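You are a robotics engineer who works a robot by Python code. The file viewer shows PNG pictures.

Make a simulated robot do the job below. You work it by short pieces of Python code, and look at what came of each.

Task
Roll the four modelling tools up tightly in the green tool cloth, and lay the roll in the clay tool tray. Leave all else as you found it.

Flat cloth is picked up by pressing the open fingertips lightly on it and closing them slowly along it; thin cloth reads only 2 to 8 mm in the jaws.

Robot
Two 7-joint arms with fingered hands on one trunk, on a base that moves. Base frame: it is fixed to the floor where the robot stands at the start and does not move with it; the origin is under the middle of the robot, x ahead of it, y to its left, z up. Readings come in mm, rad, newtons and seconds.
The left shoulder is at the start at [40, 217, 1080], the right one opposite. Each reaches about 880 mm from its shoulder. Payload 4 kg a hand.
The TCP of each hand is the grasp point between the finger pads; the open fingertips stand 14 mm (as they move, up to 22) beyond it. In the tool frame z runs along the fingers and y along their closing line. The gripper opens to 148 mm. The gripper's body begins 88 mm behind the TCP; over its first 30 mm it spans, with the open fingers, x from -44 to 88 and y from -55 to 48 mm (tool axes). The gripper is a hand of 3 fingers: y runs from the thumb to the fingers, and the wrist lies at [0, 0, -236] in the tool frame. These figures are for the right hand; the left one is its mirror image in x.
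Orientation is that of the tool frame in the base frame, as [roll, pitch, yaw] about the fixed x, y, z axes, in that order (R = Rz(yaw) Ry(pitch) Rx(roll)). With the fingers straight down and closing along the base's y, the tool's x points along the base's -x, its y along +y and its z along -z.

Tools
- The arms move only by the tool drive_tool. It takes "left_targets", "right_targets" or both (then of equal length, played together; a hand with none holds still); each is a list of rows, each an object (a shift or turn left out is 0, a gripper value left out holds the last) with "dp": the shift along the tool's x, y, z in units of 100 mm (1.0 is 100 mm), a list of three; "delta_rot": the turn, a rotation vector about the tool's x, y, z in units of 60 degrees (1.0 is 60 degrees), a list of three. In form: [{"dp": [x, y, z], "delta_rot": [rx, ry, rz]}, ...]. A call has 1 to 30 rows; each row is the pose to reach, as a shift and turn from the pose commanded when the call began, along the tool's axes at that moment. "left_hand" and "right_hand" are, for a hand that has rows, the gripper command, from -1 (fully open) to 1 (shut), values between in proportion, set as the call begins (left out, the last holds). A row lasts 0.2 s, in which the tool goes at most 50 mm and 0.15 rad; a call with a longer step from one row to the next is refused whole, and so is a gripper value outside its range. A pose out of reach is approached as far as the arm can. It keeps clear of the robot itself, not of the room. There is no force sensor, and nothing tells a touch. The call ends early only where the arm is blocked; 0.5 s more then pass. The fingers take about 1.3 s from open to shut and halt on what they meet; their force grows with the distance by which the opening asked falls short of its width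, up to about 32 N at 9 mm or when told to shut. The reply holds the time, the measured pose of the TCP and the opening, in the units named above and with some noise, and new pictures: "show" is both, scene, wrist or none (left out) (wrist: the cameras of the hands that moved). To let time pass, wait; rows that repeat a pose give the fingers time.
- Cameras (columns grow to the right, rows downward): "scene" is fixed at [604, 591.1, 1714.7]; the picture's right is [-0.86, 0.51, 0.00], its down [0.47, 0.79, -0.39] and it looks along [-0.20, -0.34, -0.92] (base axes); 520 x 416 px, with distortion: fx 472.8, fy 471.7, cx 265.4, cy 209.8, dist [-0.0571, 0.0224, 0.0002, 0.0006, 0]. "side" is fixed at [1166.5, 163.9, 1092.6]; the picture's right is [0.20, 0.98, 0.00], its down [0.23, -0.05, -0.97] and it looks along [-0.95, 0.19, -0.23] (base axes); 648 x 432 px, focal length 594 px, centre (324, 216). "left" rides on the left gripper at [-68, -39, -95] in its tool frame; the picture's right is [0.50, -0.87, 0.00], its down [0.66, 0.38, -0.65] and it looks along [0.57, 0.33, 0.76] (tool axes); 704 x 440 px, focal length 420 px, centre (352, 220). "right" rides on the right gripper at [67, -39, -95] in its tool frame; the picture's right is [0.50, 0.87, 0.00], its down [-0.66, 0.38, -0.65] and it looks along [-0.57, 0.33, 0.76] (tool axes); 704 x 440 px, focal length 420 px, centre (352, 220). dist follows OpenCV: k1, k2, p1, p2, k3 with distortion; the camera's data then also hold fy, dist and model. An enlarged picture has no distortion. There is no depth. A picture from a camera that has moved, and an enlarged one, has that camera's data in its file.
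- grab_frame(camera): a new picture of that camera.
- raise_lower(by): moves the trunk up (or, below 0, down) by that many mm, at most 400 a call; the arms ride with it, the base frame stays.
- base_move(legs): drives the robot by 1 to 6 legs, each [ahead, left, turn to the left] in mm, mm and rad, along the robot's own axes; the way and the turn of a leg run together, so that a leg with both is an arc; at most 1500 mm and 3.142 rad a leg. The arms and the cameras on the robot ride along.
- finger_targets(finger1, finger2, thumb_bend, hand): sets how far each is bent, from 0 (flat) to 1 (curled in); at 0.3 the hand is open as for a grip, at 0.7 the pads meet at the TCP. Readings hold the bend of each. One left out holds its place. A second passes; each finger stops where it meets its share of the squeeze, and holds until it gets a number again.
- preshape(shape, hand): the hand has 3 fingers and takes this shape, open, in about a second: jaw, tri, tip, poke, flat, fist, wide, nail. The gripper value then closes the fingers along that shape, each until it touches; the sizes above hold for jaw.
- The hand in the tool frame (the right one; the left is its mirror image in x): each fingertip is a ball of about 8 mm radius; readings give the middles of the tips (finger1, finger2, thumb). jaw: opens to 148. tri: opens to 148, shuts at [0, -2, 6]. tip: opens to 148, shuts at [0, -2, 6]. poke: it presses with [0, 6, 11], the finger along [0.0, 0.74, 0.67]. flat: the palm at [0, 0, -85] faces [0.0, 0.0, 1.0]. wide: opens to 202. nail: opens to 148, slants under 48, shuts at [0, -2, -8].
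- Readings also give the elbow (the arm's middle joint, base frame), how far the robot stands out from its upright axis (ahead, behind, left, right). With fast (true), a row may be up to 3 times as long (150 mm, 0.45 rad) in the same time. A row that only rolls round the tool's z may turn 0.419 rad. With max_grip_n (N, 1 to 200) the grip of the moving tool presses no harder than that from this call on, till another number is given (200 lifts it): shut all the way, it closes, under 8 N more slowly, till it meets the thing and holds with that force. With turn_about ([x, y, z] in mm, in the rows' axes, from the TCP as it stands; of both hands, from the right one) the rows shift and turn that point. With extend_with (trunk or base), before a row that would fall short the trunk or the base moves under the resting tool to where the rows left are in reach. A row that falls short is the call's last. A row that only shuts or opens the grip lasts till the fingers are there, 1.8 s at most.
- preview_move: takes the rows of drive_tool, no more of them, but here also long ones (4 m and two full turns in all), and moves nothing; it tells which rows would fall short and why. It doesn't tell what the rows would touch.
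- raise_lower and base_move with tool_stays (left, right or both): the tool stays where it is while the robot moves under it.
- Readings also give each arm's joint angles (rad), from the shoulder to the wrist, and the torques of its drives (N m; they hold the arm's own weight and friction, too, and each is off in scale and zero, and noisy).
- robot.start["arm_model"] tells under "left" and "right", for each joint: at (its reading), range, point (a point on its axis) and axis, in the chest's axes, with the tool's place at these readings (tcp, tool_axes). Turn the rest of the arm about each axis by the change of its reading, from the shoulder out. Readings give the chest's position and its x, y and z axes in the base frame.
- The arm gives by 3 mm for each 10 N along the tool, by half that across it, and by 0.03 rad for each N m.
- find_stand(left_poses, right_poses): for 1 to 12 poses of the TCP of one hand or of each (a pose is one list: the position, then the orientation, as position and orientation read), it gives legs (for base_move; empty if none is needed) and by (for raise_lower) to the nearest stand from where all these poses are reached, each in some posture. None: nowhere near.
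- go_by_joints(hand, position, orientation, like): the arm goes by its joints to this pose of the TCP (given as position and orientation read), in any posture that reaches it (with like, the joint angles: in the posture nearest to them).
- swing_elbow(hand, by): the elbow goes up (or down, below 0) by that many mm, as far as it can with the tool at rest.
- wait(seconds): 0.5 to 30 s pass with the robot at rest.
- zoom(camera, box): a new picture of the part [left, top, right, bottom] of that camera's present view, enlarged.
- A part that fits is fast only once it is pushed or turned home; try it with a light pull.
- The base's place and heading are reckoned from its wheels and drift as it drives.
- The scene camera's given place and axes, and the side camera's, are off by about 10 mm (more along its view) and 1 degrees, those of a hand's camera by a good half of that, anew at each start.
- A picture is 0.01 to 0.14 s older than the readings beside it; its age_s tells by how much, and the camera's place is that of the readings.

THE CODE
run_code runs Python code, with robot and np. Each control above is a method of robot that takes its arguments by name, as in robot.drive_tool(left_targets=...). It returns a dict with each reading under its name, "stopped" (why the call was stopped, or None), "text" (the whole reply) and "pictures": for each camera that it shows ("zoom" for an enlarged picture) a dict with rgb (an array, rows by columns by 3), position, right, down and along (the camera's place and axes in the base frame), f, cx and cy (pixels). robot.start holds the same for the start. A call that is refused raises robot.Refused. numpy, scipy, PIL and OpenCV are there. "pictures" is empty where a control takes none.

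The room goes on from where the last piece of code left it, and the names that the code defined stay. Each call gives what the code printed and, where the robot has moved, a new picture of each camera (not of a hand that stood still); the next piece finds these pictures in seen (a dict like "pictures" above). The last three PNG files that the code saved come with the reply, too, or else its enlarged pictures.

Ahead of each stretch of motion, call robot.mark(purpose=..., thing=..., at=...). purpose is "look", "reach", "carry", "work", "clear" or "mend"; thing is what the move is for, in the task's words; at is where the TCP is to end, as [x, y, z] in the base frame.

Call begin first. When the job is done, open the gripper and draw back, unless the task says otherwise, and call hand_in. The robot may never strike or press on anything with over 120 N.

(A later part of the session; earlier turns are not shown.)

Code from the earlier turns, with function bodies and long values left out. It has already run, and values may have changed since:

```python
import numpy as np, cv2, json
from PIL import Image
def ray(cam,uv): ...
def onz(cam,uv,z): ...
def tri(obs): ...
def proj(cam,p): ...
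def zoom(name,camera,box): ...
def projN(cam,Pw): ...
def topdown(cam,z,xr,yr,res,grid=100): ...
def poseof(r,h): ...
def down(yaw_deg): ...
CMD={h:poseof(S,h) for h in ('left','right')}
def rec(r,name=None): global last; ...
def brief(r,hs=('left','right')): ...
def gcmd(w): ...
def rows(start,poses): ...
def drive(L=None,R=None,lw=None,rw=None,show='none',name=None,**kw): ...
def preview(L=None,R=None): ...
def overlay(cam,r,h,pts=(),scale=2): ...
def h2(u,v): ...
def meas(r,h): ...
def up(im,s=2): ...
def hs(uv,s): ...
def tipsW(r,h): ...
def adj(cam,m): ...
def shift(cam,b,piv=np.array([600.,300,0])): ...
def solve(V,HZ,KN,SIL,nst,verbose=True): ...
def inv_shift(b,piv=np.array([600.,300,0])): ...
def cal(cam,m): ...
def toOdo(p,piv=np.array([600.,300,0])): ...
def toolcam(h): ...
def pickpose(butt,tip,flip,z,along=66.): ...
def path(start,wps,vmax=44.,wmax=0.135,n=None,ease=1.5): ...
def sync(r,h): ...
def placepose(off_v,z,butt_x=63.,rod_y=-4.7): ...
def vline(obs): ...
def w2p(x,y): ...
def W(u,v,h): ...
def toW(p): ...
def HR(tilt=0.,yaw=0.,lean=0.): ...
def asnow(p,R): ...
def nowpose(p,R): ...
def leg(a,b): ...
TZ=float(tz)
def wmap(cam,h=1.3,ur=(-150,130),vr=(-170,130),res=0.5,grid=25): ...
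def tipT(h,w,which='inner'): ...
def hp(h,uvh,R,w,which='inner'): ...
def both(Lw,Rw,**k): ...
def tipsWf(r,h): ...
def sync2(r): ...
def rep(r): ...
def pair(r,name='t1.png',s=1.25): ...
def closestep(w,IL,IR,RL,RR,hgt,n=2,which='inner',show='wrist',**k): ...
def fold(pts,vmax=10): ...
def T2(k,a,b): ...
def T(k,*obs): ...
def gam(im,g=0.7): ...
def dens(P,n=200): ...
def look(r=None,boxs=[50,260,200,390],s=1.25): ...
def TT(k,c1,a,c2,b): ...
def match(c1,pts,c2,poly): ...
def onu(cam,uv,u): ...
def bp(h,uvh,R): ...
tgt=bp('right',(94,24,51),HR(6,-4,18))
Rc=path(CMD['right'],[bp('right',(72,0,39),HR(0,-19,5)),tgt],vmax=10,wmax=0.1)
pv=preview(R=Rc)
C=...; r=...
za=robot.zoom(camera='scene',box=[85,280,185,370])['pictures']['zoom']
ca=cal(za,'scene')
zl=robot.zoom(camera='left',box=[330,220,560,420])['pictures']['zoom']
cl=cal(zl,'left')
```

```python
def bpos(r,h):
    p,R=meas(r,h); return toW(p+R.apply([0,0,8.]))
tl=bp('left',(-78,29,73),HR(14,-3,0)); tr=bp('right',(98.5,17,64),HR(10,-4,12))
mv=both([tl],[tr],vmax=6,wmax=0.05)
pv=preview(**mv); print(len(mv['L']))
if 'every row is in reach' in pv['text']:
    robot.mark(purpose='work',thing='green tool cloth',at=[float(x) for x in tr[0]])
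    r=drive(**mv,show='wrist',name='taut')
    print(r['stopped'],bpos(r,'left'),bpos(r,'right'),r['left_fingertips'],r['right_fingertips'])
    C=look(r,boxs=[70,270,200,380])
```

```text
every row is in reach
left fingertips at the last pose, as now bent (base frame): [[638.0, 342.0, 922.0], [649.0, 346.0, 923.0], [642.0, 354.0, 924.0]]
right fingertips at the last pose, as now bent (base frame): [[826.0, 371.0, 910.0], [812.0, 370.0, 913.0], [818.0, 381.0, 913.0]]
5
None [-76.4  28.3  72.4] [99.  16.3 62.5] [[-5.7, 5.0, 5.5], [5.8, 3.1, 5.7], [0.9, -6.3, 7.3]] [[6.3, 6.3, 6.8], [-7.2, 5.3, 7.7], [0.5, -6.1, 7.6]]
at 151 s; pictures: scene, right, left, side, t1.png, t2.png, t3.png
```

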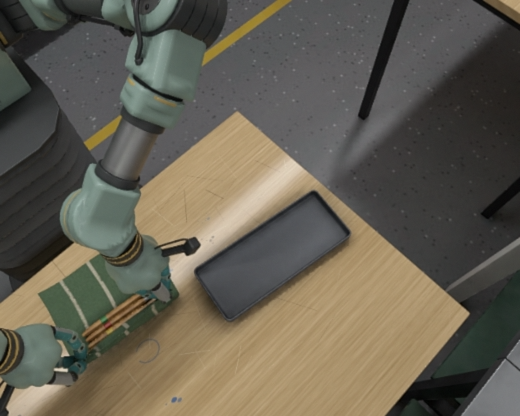

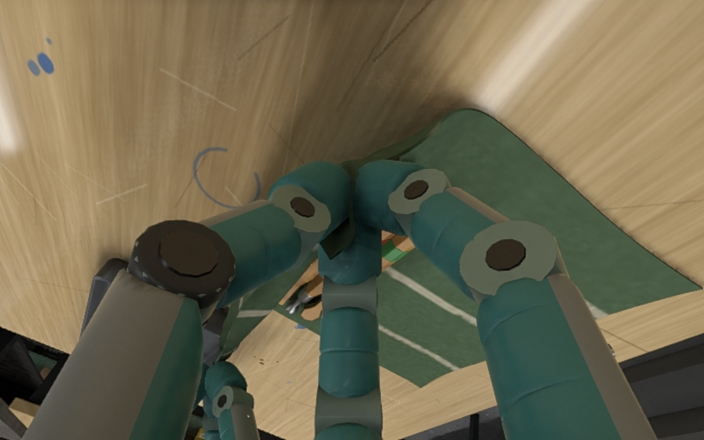

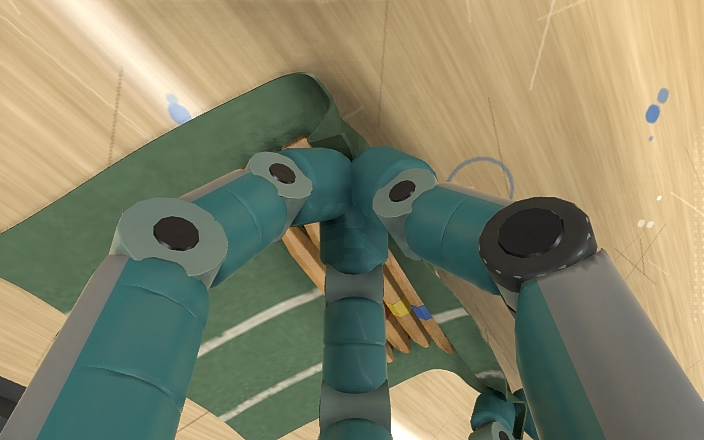

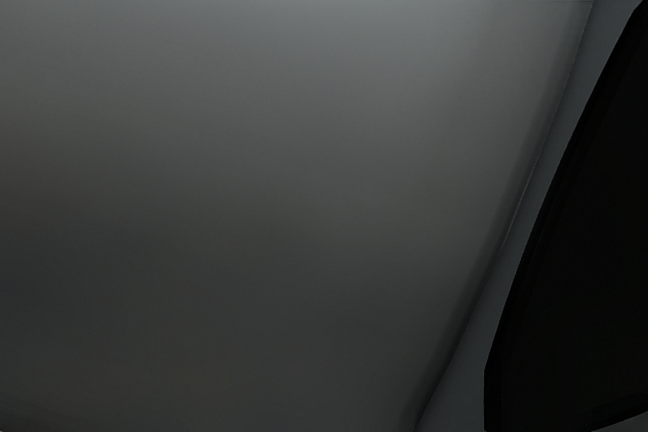

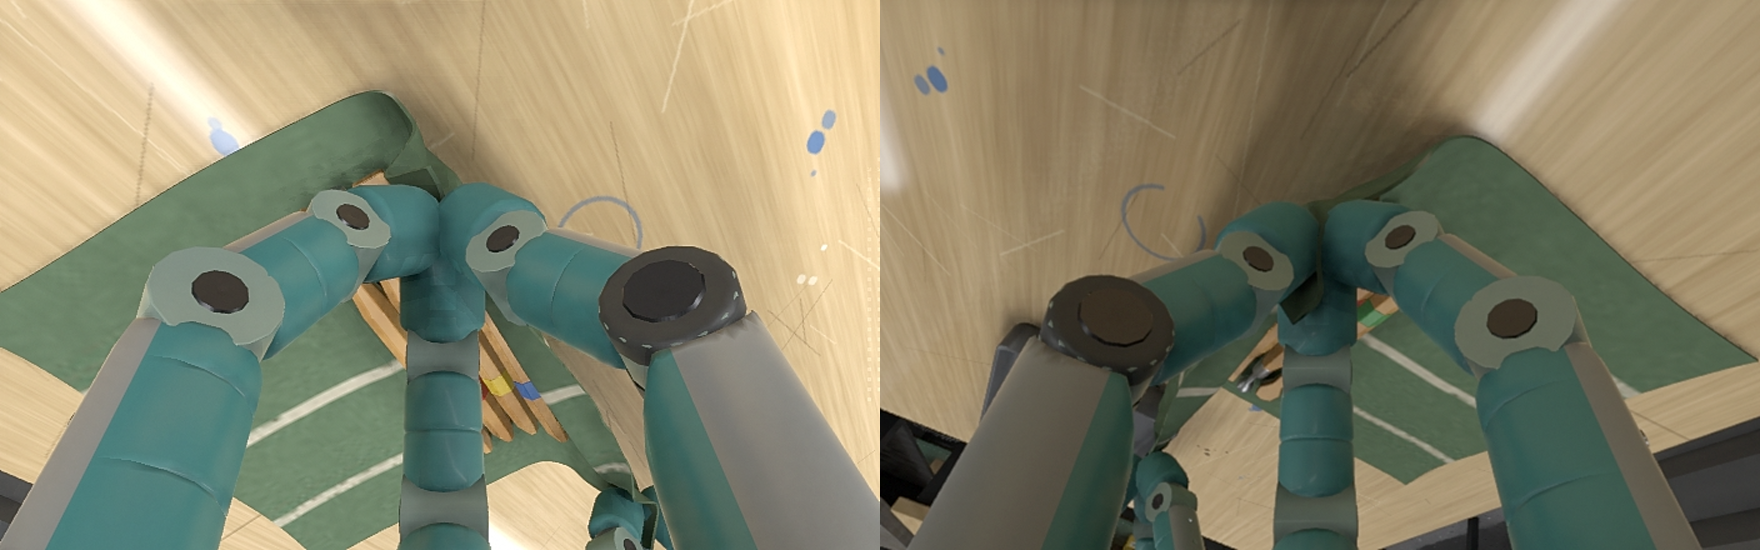

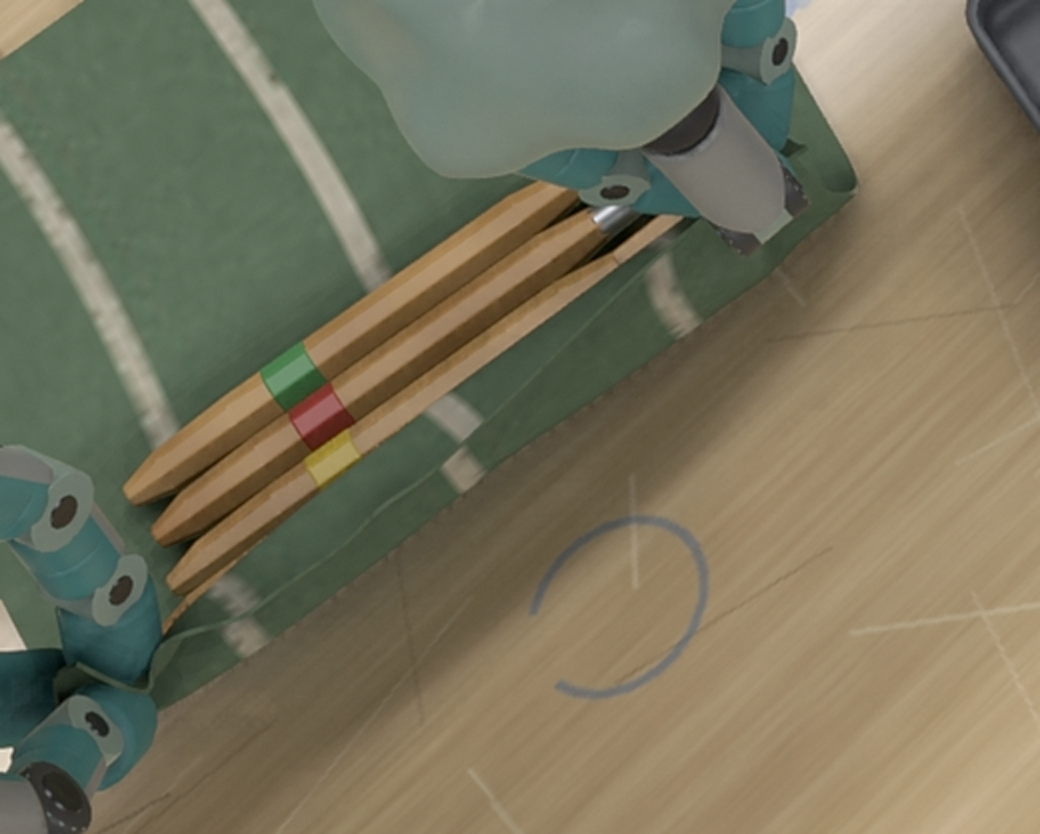

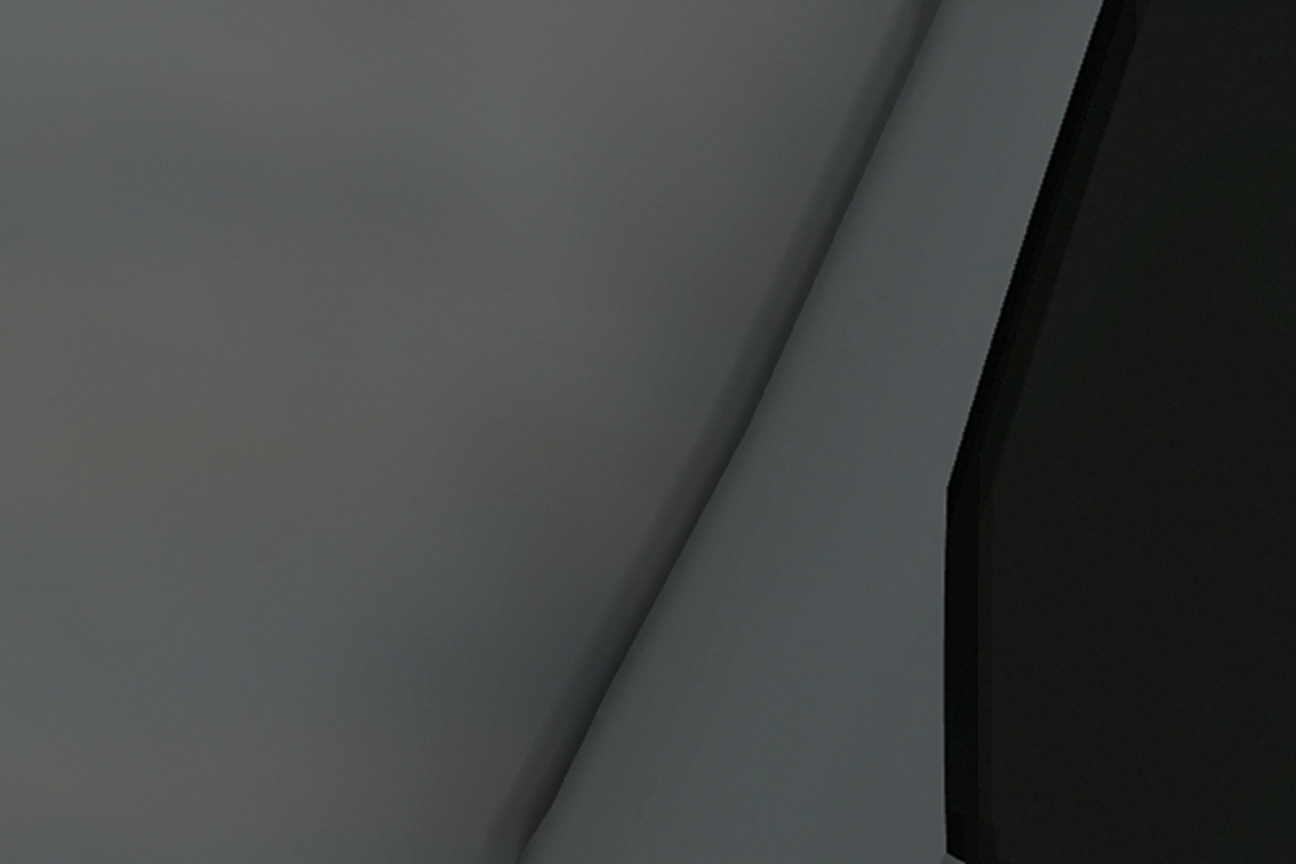

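```python
za=robot.zoom(camera='scene',box=[85,280,185,370])['pictures']['zoom']; ca=cal(za,'scene')
zl=robot.zoom(camera='left',box=[330,220,560,420])['pictures']['zoom']; cl=cal(zl,'left')
zr=robot.zoom(camera='right',box=[190,200,440,380])['pictures']['zoom']; cr=cal(zr,'right')
Image.fromarray(up(gam(za['rgb']),2)).save('t1.png'); Image.fromarray(up(gam(zl['rgb']),2)).save('t2.png'); Image.fromarray(up(gam(zr['rgb']),2)).save('t3.png')
```

```text
at 151 s; pictures: t1.png, t2.png, t3.png
```

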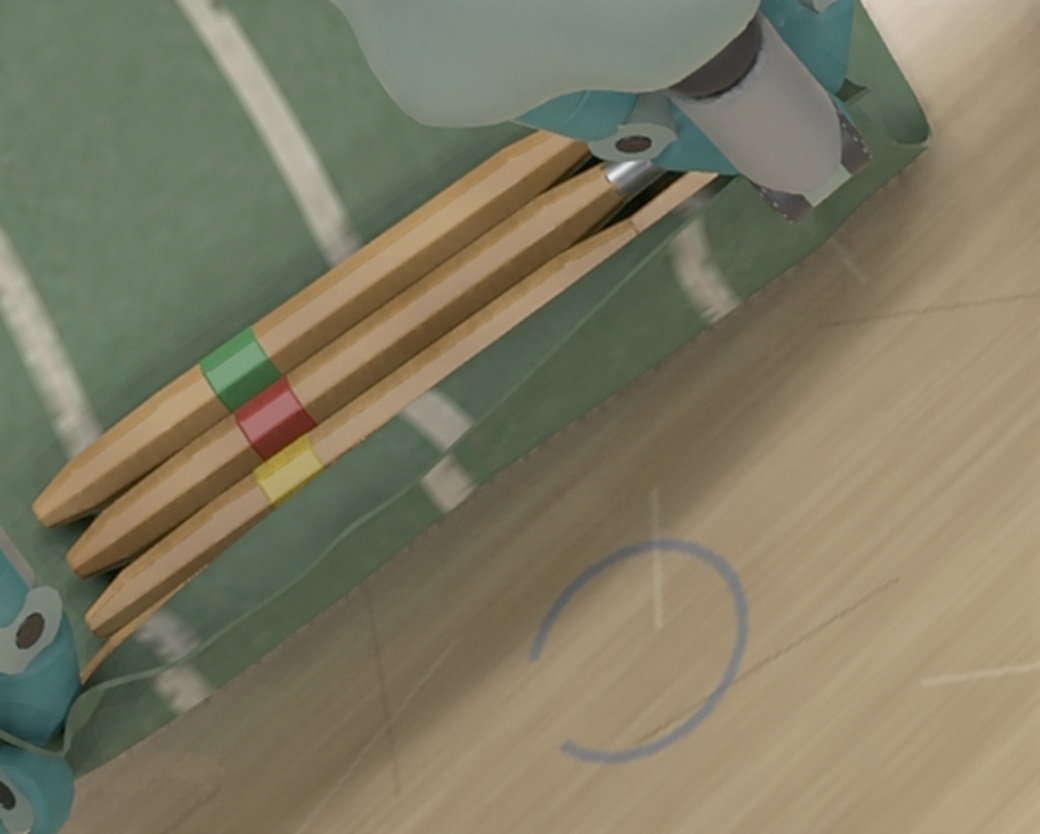

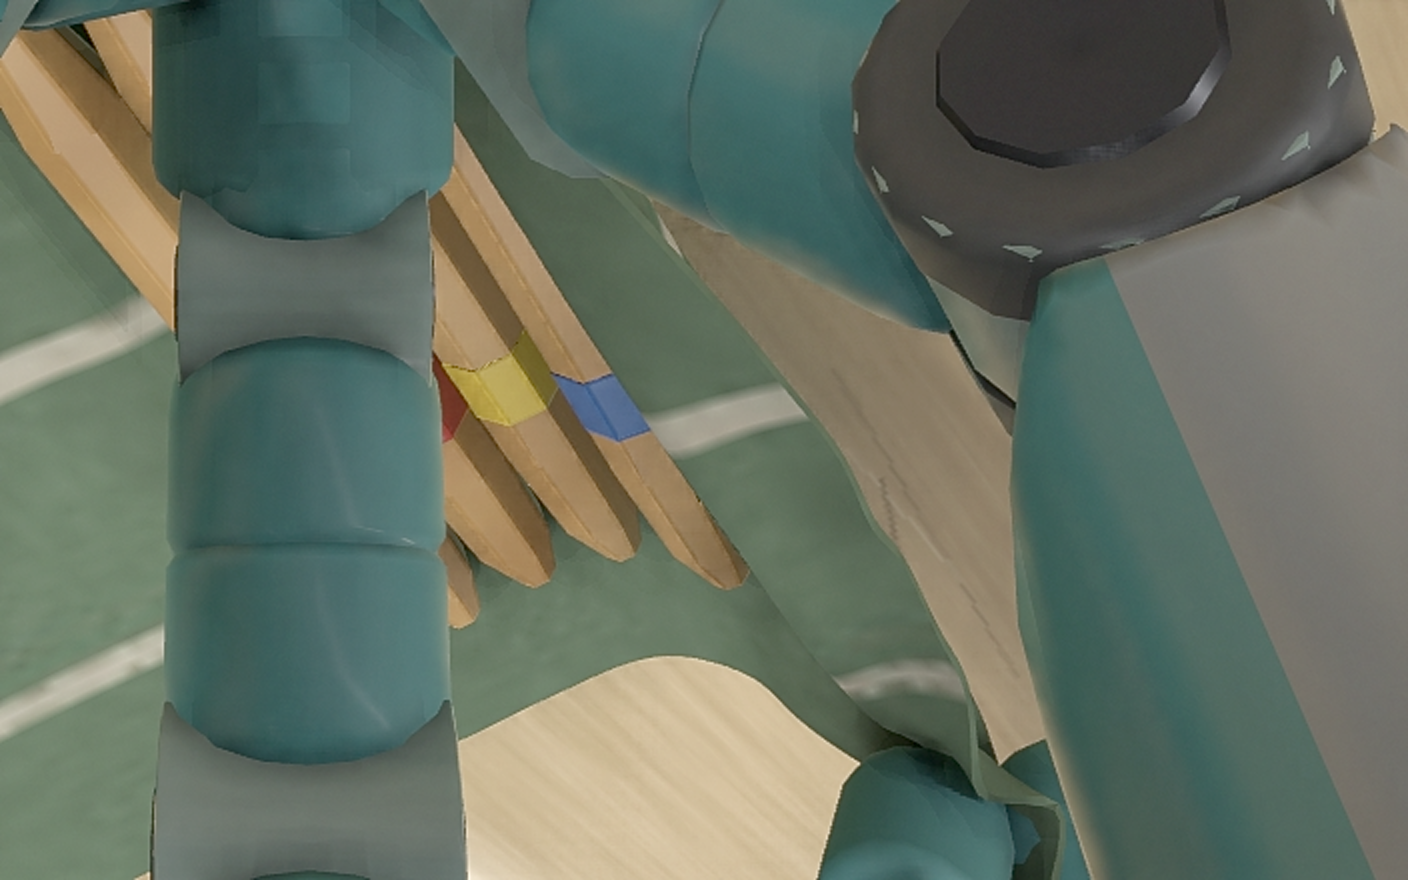

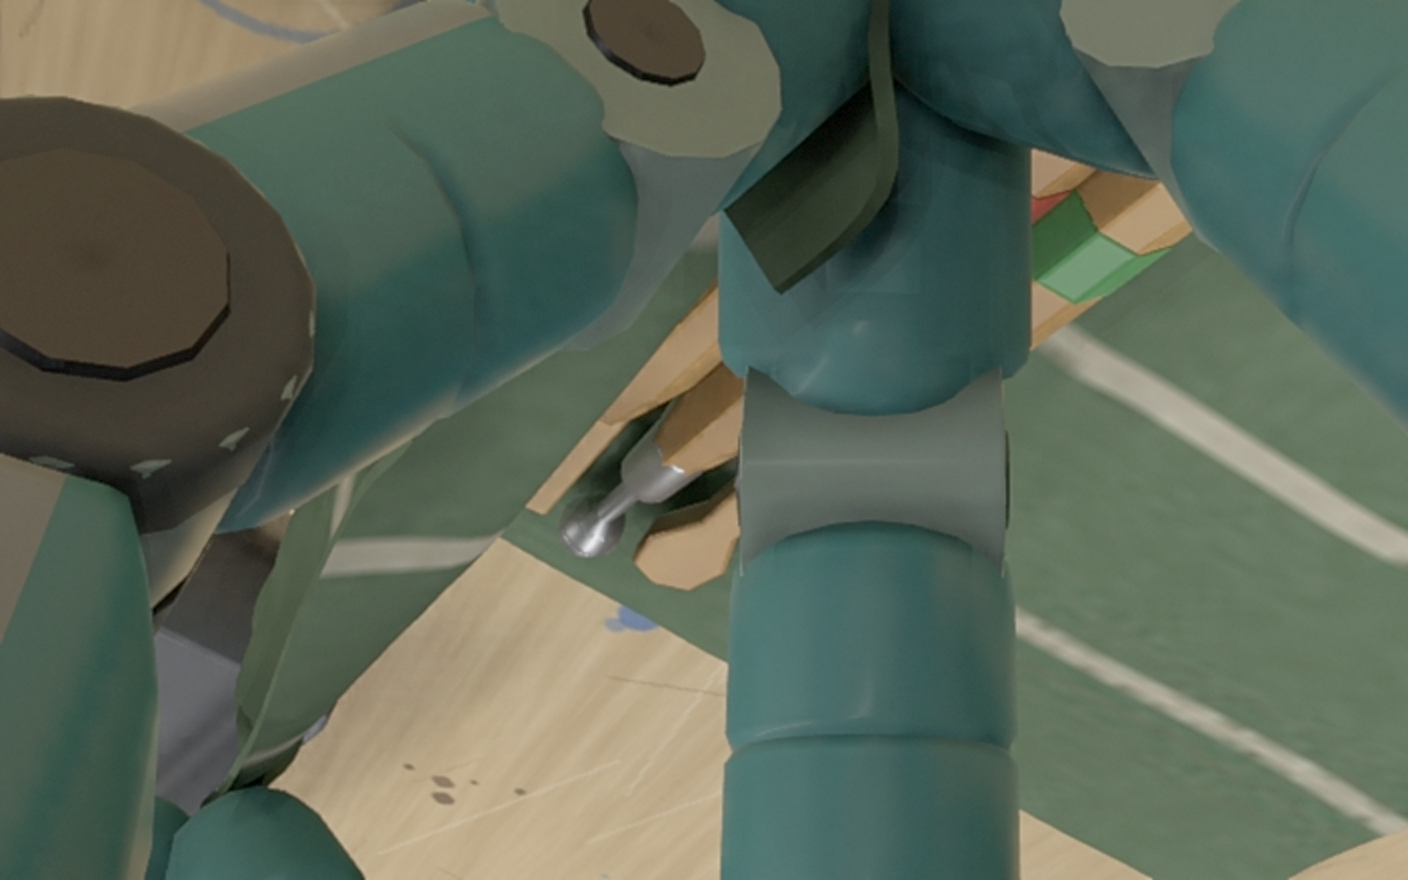

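```python
TT('mid stripe end',ca,(458,445),cl,(790,400)); TT('right stripe end',ca,(180,660),cl,(965,690))
TT('yel butt',ca,(95,628),cl,(622,553)); TT('red butt',ca,(77,567),cl,(535,578)); TT('green butt',ca,(42,518),cl,(462,620))
TT('yel band',ca,(290,468),cl,(498,395))
print('blue butt'); match(cl,[(733,580)],ca,[(160,610),(125,638),(82,680),(50,715)])
for h in (8,14,20,26): print(h,'blue band',toW(onz(cl,h2(605,405),TZ+h)).round(1),'butt',toW(onz(cl,h2(733,578),TZ+h)).round(1))
print('left stripe end'); match(cr,[(335,520)],ca,[(690,215),(690,216)])
TT('ferrule',ca,(630,177),cr,(655,470))
print('ball',toW(onz(cr,h2(593,528),TZ+8)).round(1),'edge',toW(onz(cr,h2(500,540),TZ+1)).round(1))
zs=robot.zoom(camera='scene',box=[20,240,220,400])['pictures']['zoom']; cs=cal(zs,'scene')
Image.fromarray(np.hstack([wmap(cs,h=1.3),wmap(C['left'],h=1.3),wmap(C['right'],h=1.3)])).save('t3.png')
```

```text
mid stripe end [ 5.8 32.6 61.9] [0.3 0.3]
right stripe end [65.7 27.9 61.1] [0.1 0.1]
yel butt [82.8 -5.5  8.8] [0.5 0.5]
red butt [ 78.7 -17.7   7.9] [0.5 0.5]
green butt [ 78.1 -30.1   8.1] [0.5 0.5]
yel band [36.7 -1.8 13.5] [0.1 0.1]
blue butt
(733, 580) 0.45 [67.8  9.1 32.6] [160. 610.]
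8 blue band [55.4  6.4  8. ] butt [102.7   3.6   8. ]
14 blue band [48.4  7.8 14. ] butt [94.  5. 14.]
20 blue band [41.5  9.1 20. ] butt [85.4  6.5 20. ]
26 blue band [34.6 10.5 26. ] butt [76.8  7.9 26. ]
left stripe end
(335, 520) 10.73 [-50.6  27.3  37.5] [690. 216.]
ferrule [-47.   -1.5  12.5] [0.7 0.7]
ball [-77.6  -1.3   8. ] edge [-106.8    8.     1. ]
at 151 s; pictures: t3.png
```

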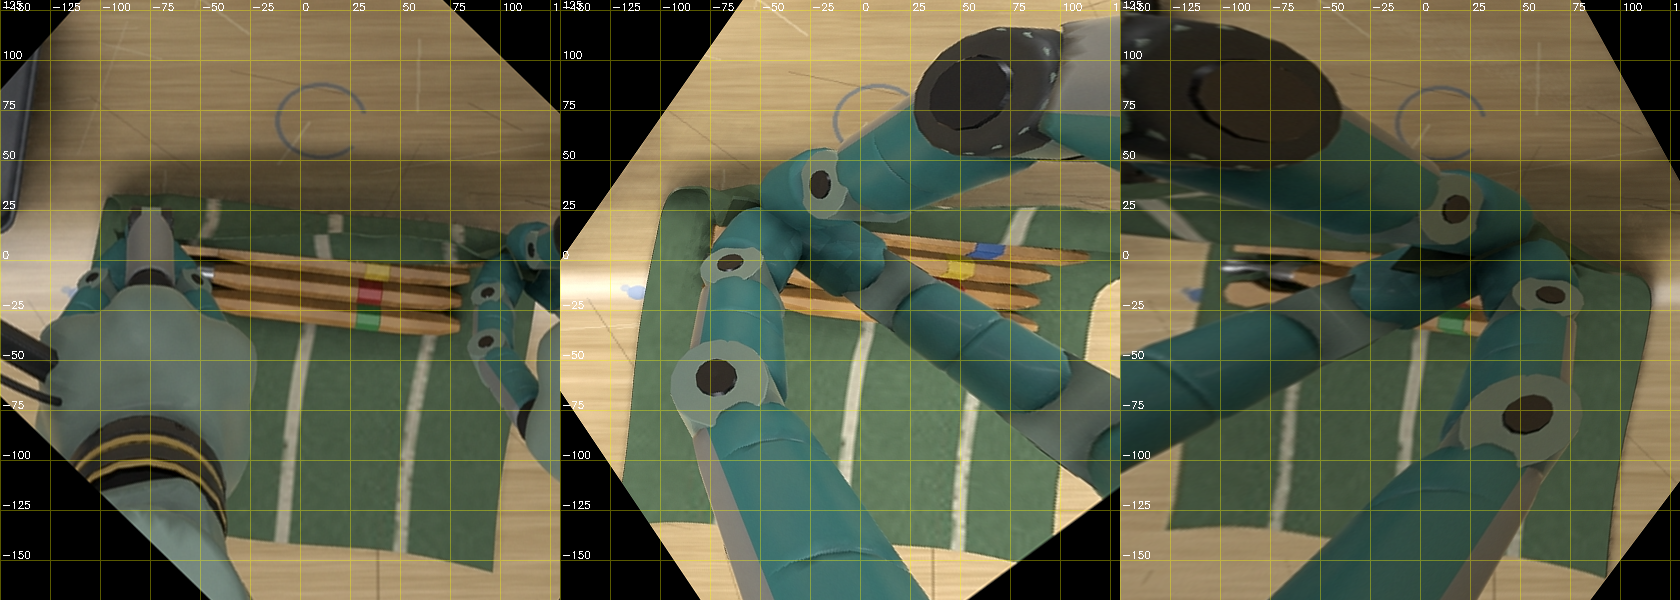

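```python
tl=bp('left',(-75,25,88),HR(14,-5,0)); tr=bp('right',(100,11,69),HR(10,-5,14))
mv=both([tl],[tr],vmax=6,wmax=0.05)
robot.mark(purpose='work',thing='green tool cloth',at=[float(x) for x in tr[0]])
r=drive(**mv,show='wrist',name='sling1')
print(r['stopped'],bpos(r,'left'),bpos(r,'right'),r['left_fingertips'],r['right_fingertips'])
def look3():
    global ca,cl,cr
    za=robot.zoom(camera='scene',box=[80,275,180,365])['pictures']['zoom']; ca=cal(za,'scene')
    zl=robot.zoom(camera='left',box=[220,60,620,400])['pictures']['zoom']; cl=cal(zl,'left')
    zr=robot.zoom(camera='right',box=[170,80,530,380])['pictures']['zoom']; cr=cal(zr,'right')
    Image.fromarray(up(gam(za['rgb']),2)).save('t1.png'); Image.fromarray(up(gam(zl['rgb']),2)).save('t2.png'); Image.fromarray(up(gam(zr['rgb']),2)).save('t3.png')
look3()
```

```text
None [-74.1  24.4  86.6] [101.3  12.3  68.2] [[-5.7, 5.0, 5.5], [5.8, 3.1, 5.7], [0.9, -6.3, 7.3]] [[6.3, 6.3, 6.8], [-7.2, 5.3, 7.7], [0.5, -6.1, 7.6]]
at 152 s; pictures: scene, right, left, side, t1.png, t2.png, t3.png
```

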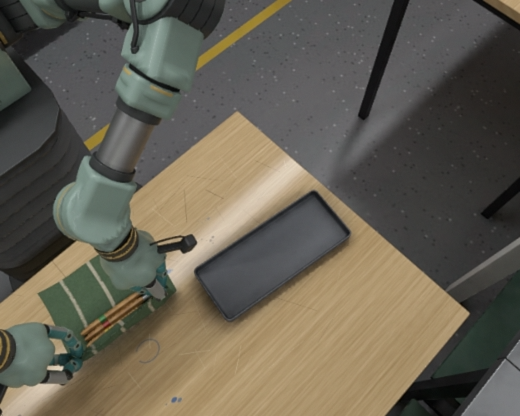

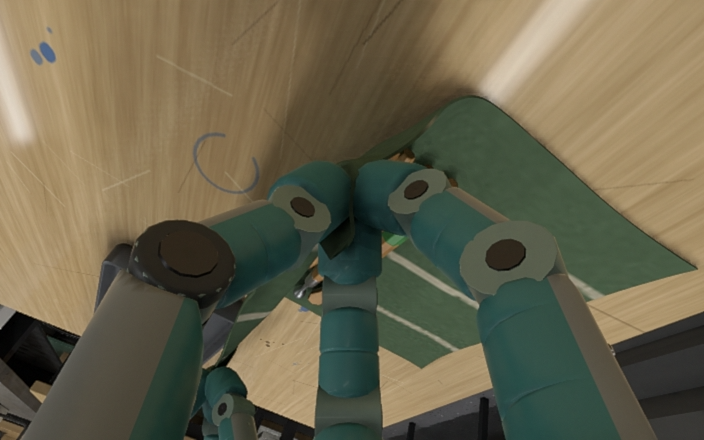

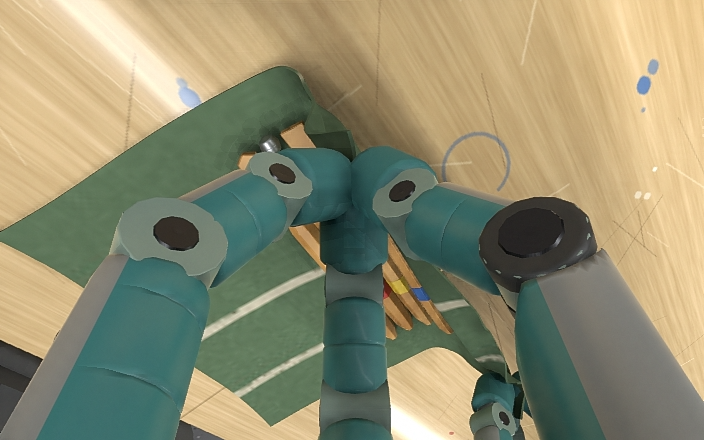

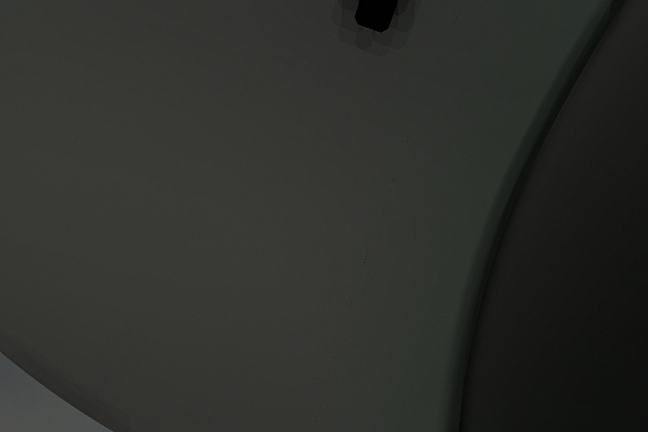

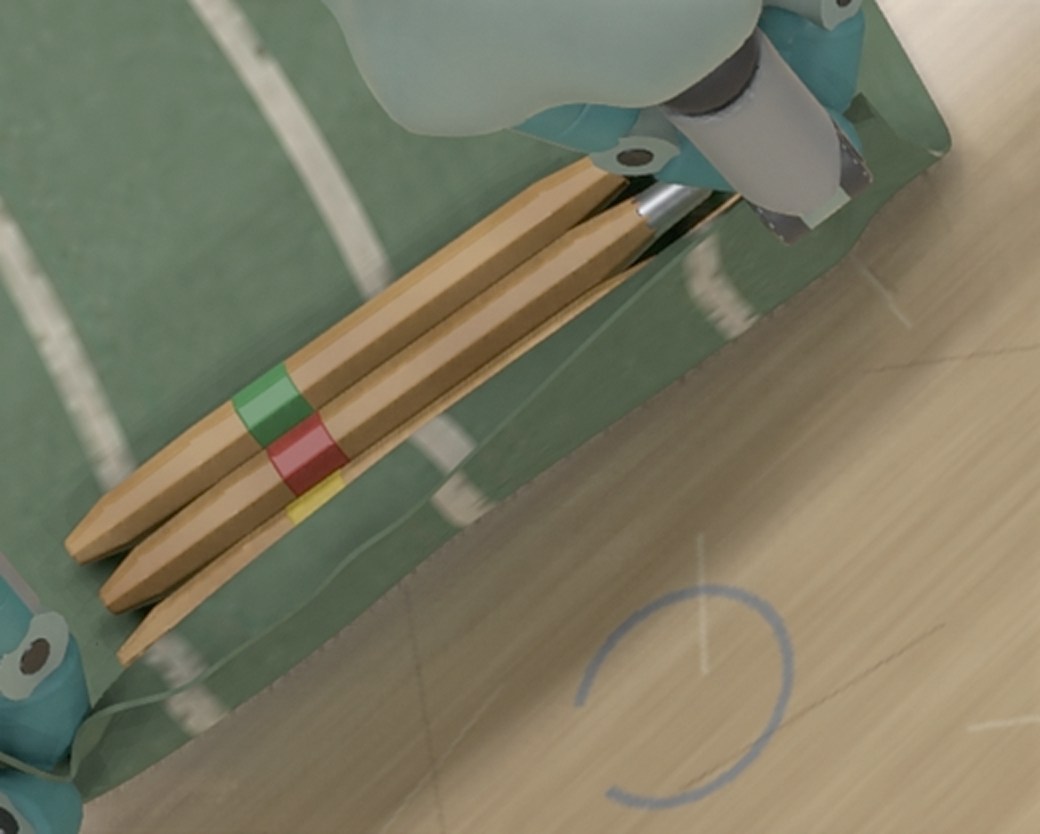

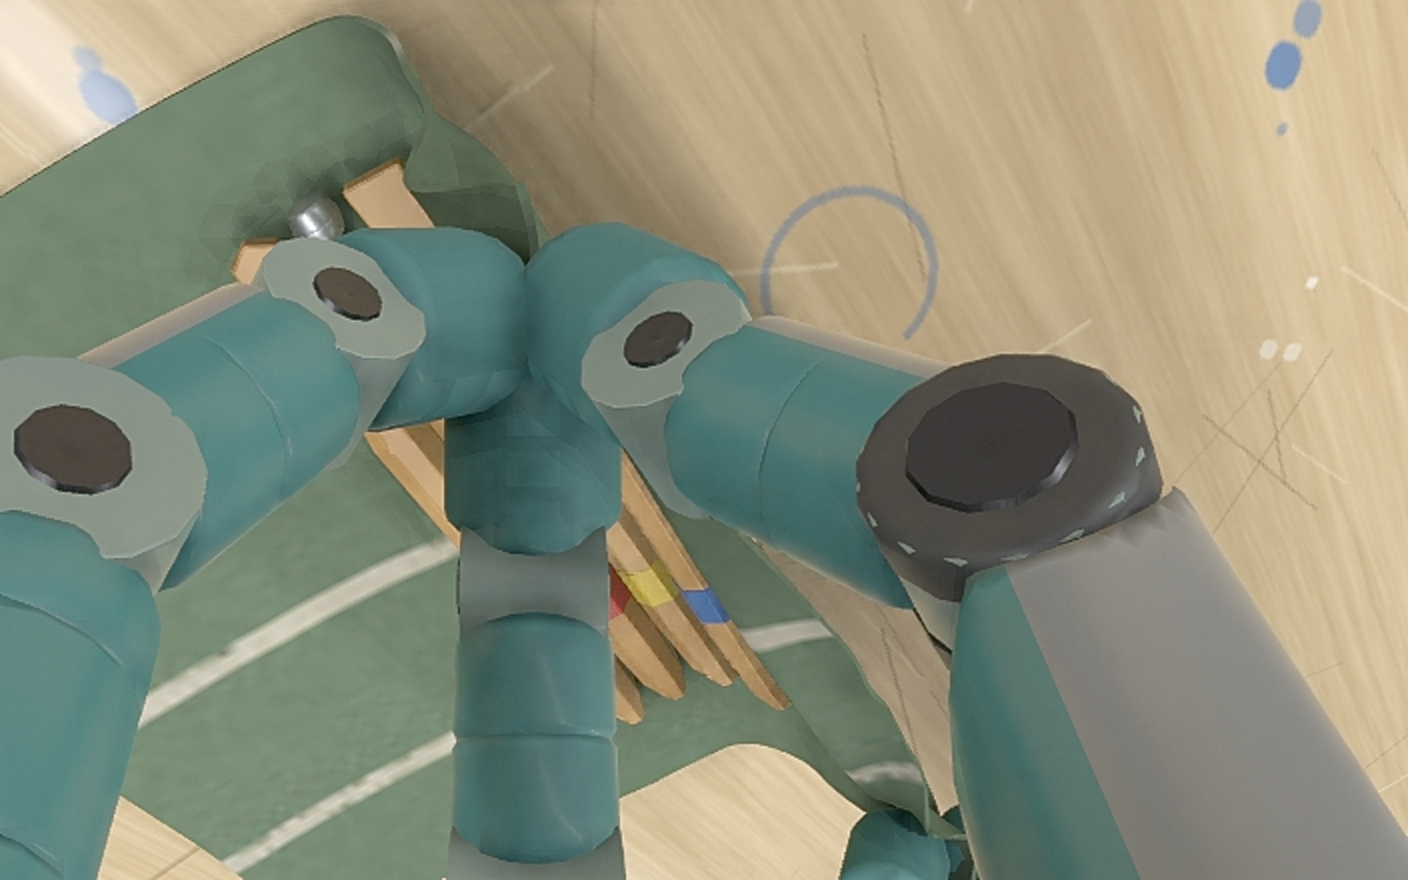

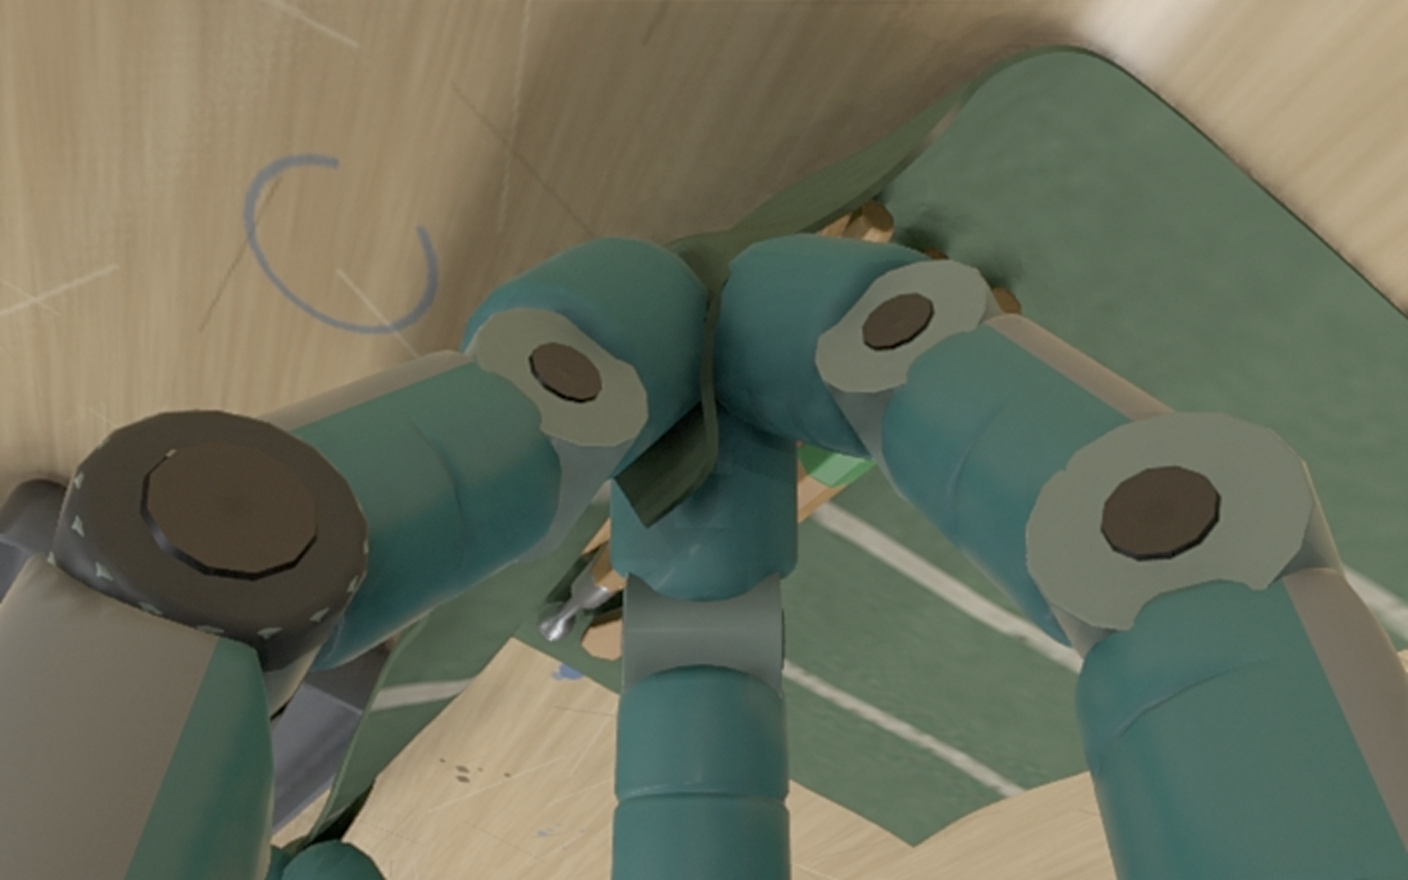

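```python
TT('mid stripe end',ca,(455,465),cl,(828,628)); TT('right stripe end',ca,(185,690),cl,(920,772)); TT('left stripe end',ca,(705,235),cr,(375,697))
TT('yel butt',cr,(872,218),cl,(725,680)); TT('red butt',ca,(110,603),cl,(675,692)); TT('green butt',ca,(75,552),cl,(632,717))
TT('yel band',ca,(318,502),cl,(648,585))
for h in (8,14,20,26,32): print(h,'blue band',toW(onz(cl,h2(705,605),TZ+h)).round(1),'butt',toW(onz(cl,h2(780,702),TZ+h)).round(1),'blade',toW(onz(cl,h2(375,175),TZ+h)).round(1))
TT('ball',cl,(316,220),cr,(553,625))
TT('left corner?',cl,(410,188),ca,(862,95))
TT('left fold',cl,(390,35),ca,(945,150))
```

```text
mid stripe end [ 8.2 27.1 73. ] [0.6 0.6]
right stripe end [68.5 22.2 65.6] [0.1 0.1]
left stripe end [-50.1  24.4  55. ] [4.9 4.9]
yel butt [81.6 -7.6  9.3] [1.1 1.1]
red butt [ 79.7 -21.3   5.7] [0.2 0.2]
green butt [ 78.9 -34.3   5.5] [0.3 0.3]
yel band [38.  -6.  11.2] [0.6 0.6]
8 blue band [56.8  0.5  8. ] butt [102.7  -2.6   8. ] blade [-76.1  10.    8. ]
14 blue band [50.5  1.9 14. ] butt [94.8 -1.1 14. ] blade [-78.1  11.   14. ]
20 blue band [44.1  3.2 20. ] butt [86.9  0.3 20. ] blade [-80.1  12.1  20. ]
26 blue band [37.7  4.6 26. ] butt [79.   1.8 26. ] blade [-82.1  13.1  26. ]
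32 blue band [31.3  6.  32. ] butt [71.1  3.3 32. ] blade [-84.1  14.2  32. ]
ball [-76.6  -2.7   8.4] [0.4 0.4]
left corner? [-89.5  21.2  61. ] [0.3 0.3]
left fold [-95.3  27.9  19.7] [0.1 0.1]
at 152 s; pictures: none, as the robot has not moved
```

```python
zs=robot.zoom(camera='scene',box=[20,240,220,400])['pictures']['zoom']; cs1=cal(zs,'scene')
Image.fromarray(np.hstack([wmap(cs,h=1.3),wmap(cs1,h=1.3),wmap(cal(r['pictures']['left'],'left'),h=1.3)])).save('t3.png')
zl2=robot.zoom(camera='left',box=[240,50,380,170])['pictures']['zoom']
Image.fromarray(up(gam(zl2['rgb']),2)).save('t1.png')
zr2=robot.zoom(camera='right',box=[180,290,340,420])['pictures']['zoom']
Image.fromarray(up(gam(zr2['rgb']),2)).save('t2.png')
```

```text
at 152 s; pictures: t3.png, t1.png, t2.png
```

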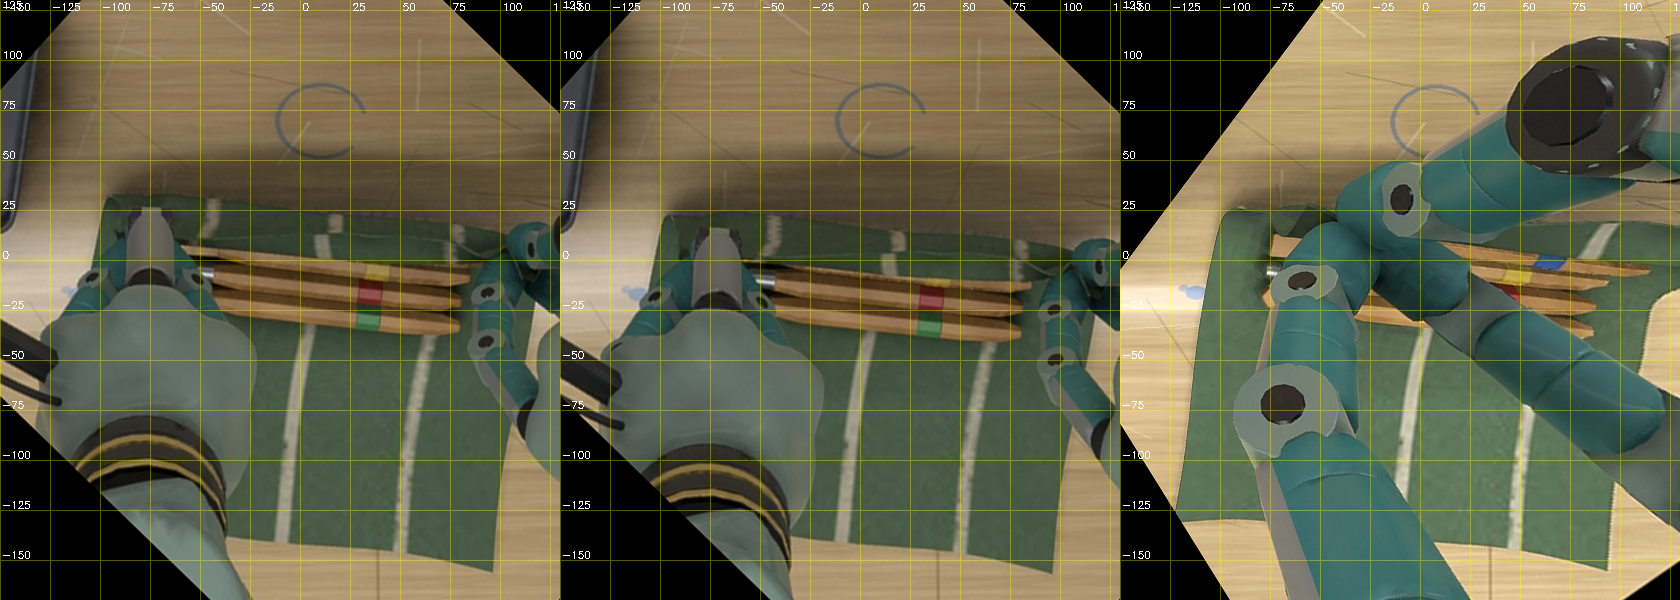

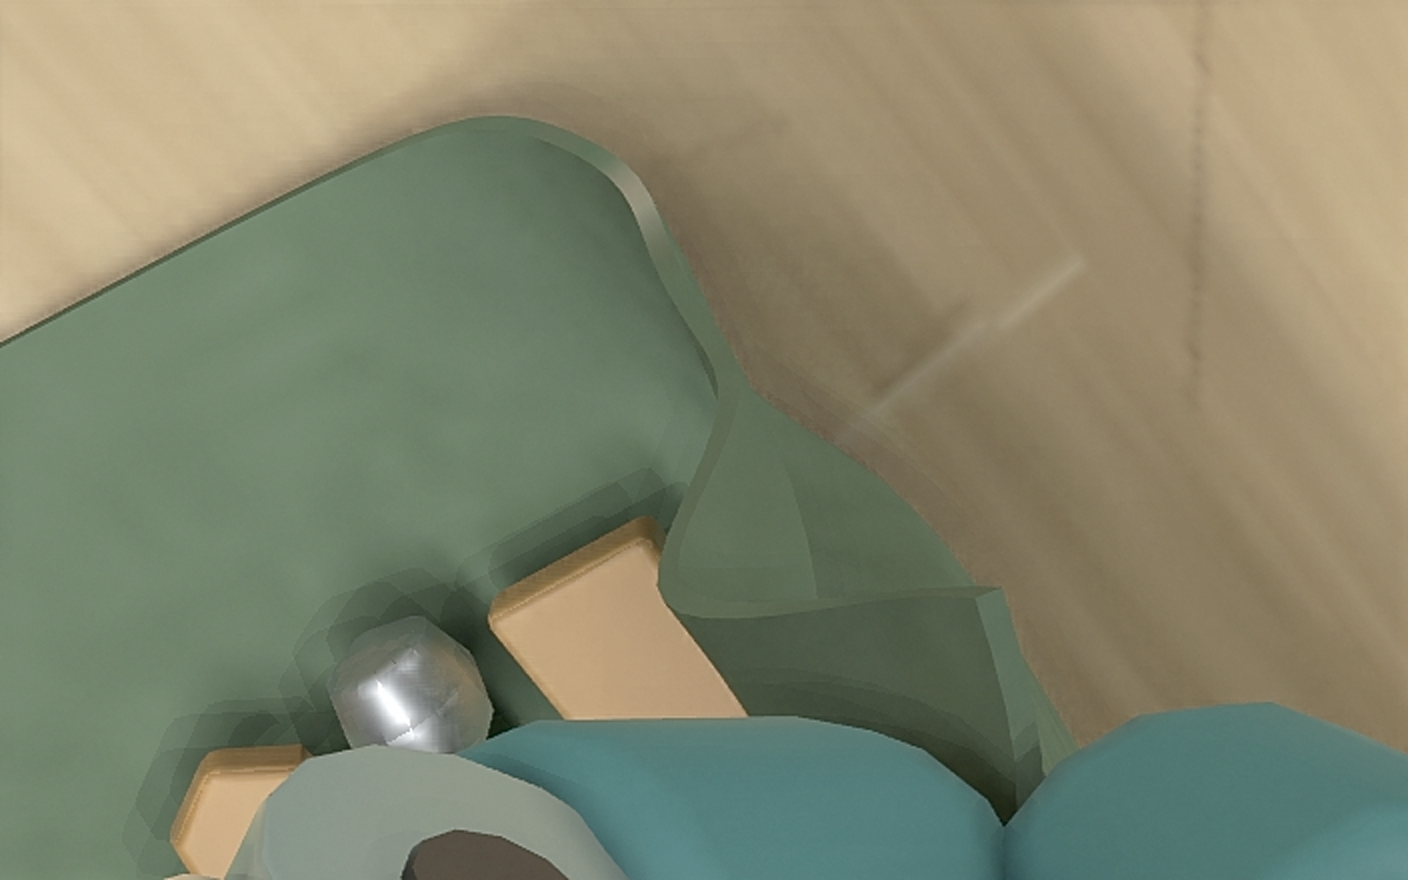

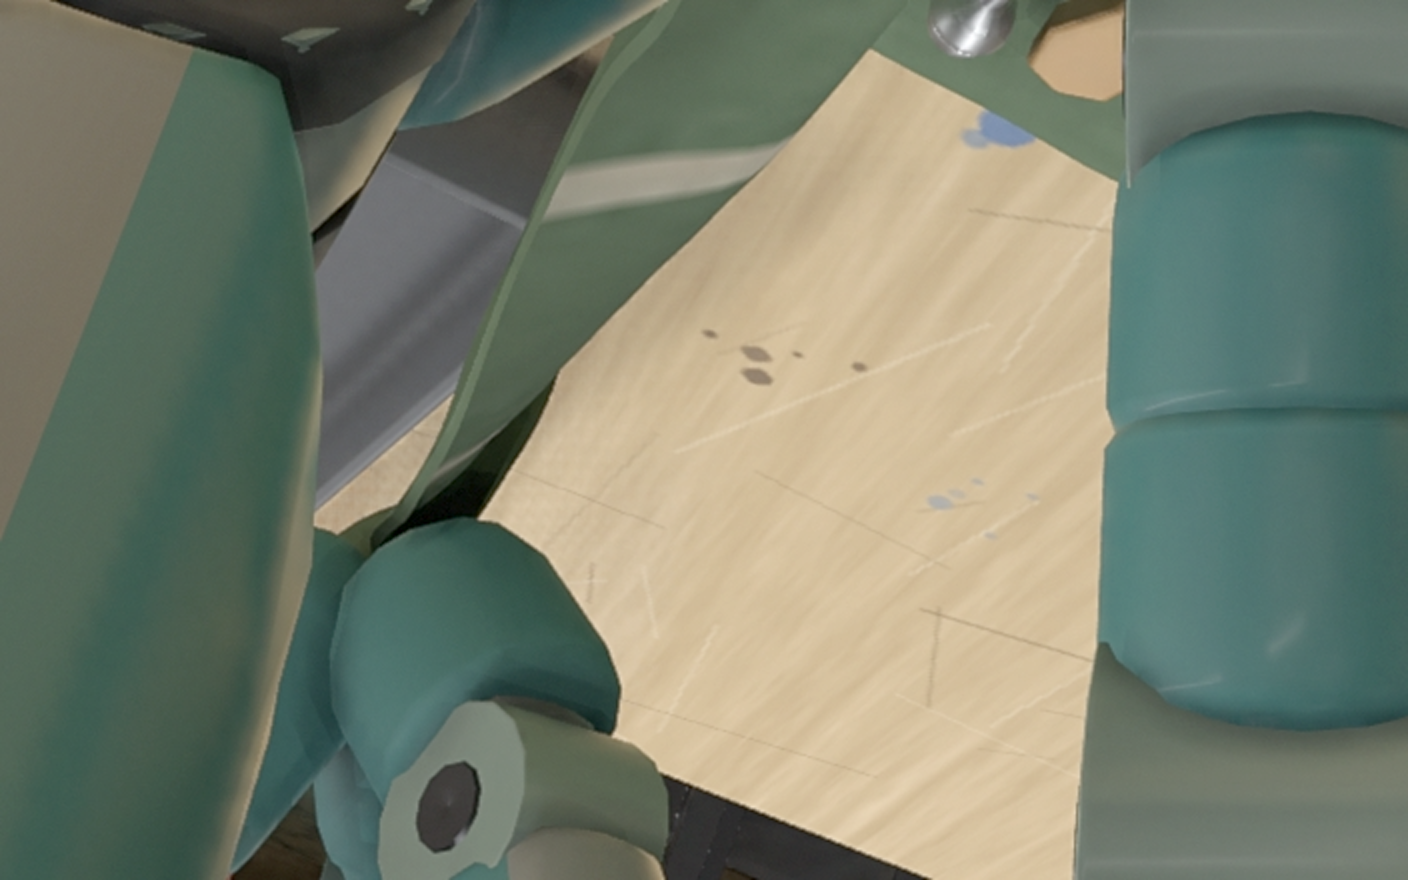

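```python
tl=bp('left',(-73.5,24,102),HR(14,-5,-2)); tr=bp('right',(99.5,10,73),HR(10,-5,16))
mv=both([tl],[tr],vmax=8,wmax=0.05)
robot.mark(purpose='work',thing='green tool cloth',at=[float(x) for x in tr[0]])
r=drive(**mv,show='wrist',name='sling2')
print(r['stopped'],bpos(r,'left'),bpos(r,'right'),r['left_fingertips'],r['right_fingertips'])
look3()
```

```text
None [-74.   23.  101.1] [100.2   9.7  72.6] [[-5.7, 5.0, 5.5], [5.8, 3.1, 5.7], [0.9, -6.3, 7.3]] [[6.3, 6.3, 6.8], [-7.2, 5.3, 7.7], [0.5, -6.1, 7.6]]
at 153 s; pictures: scene, right, left, side, t1.png, t2.png, t3.png
```

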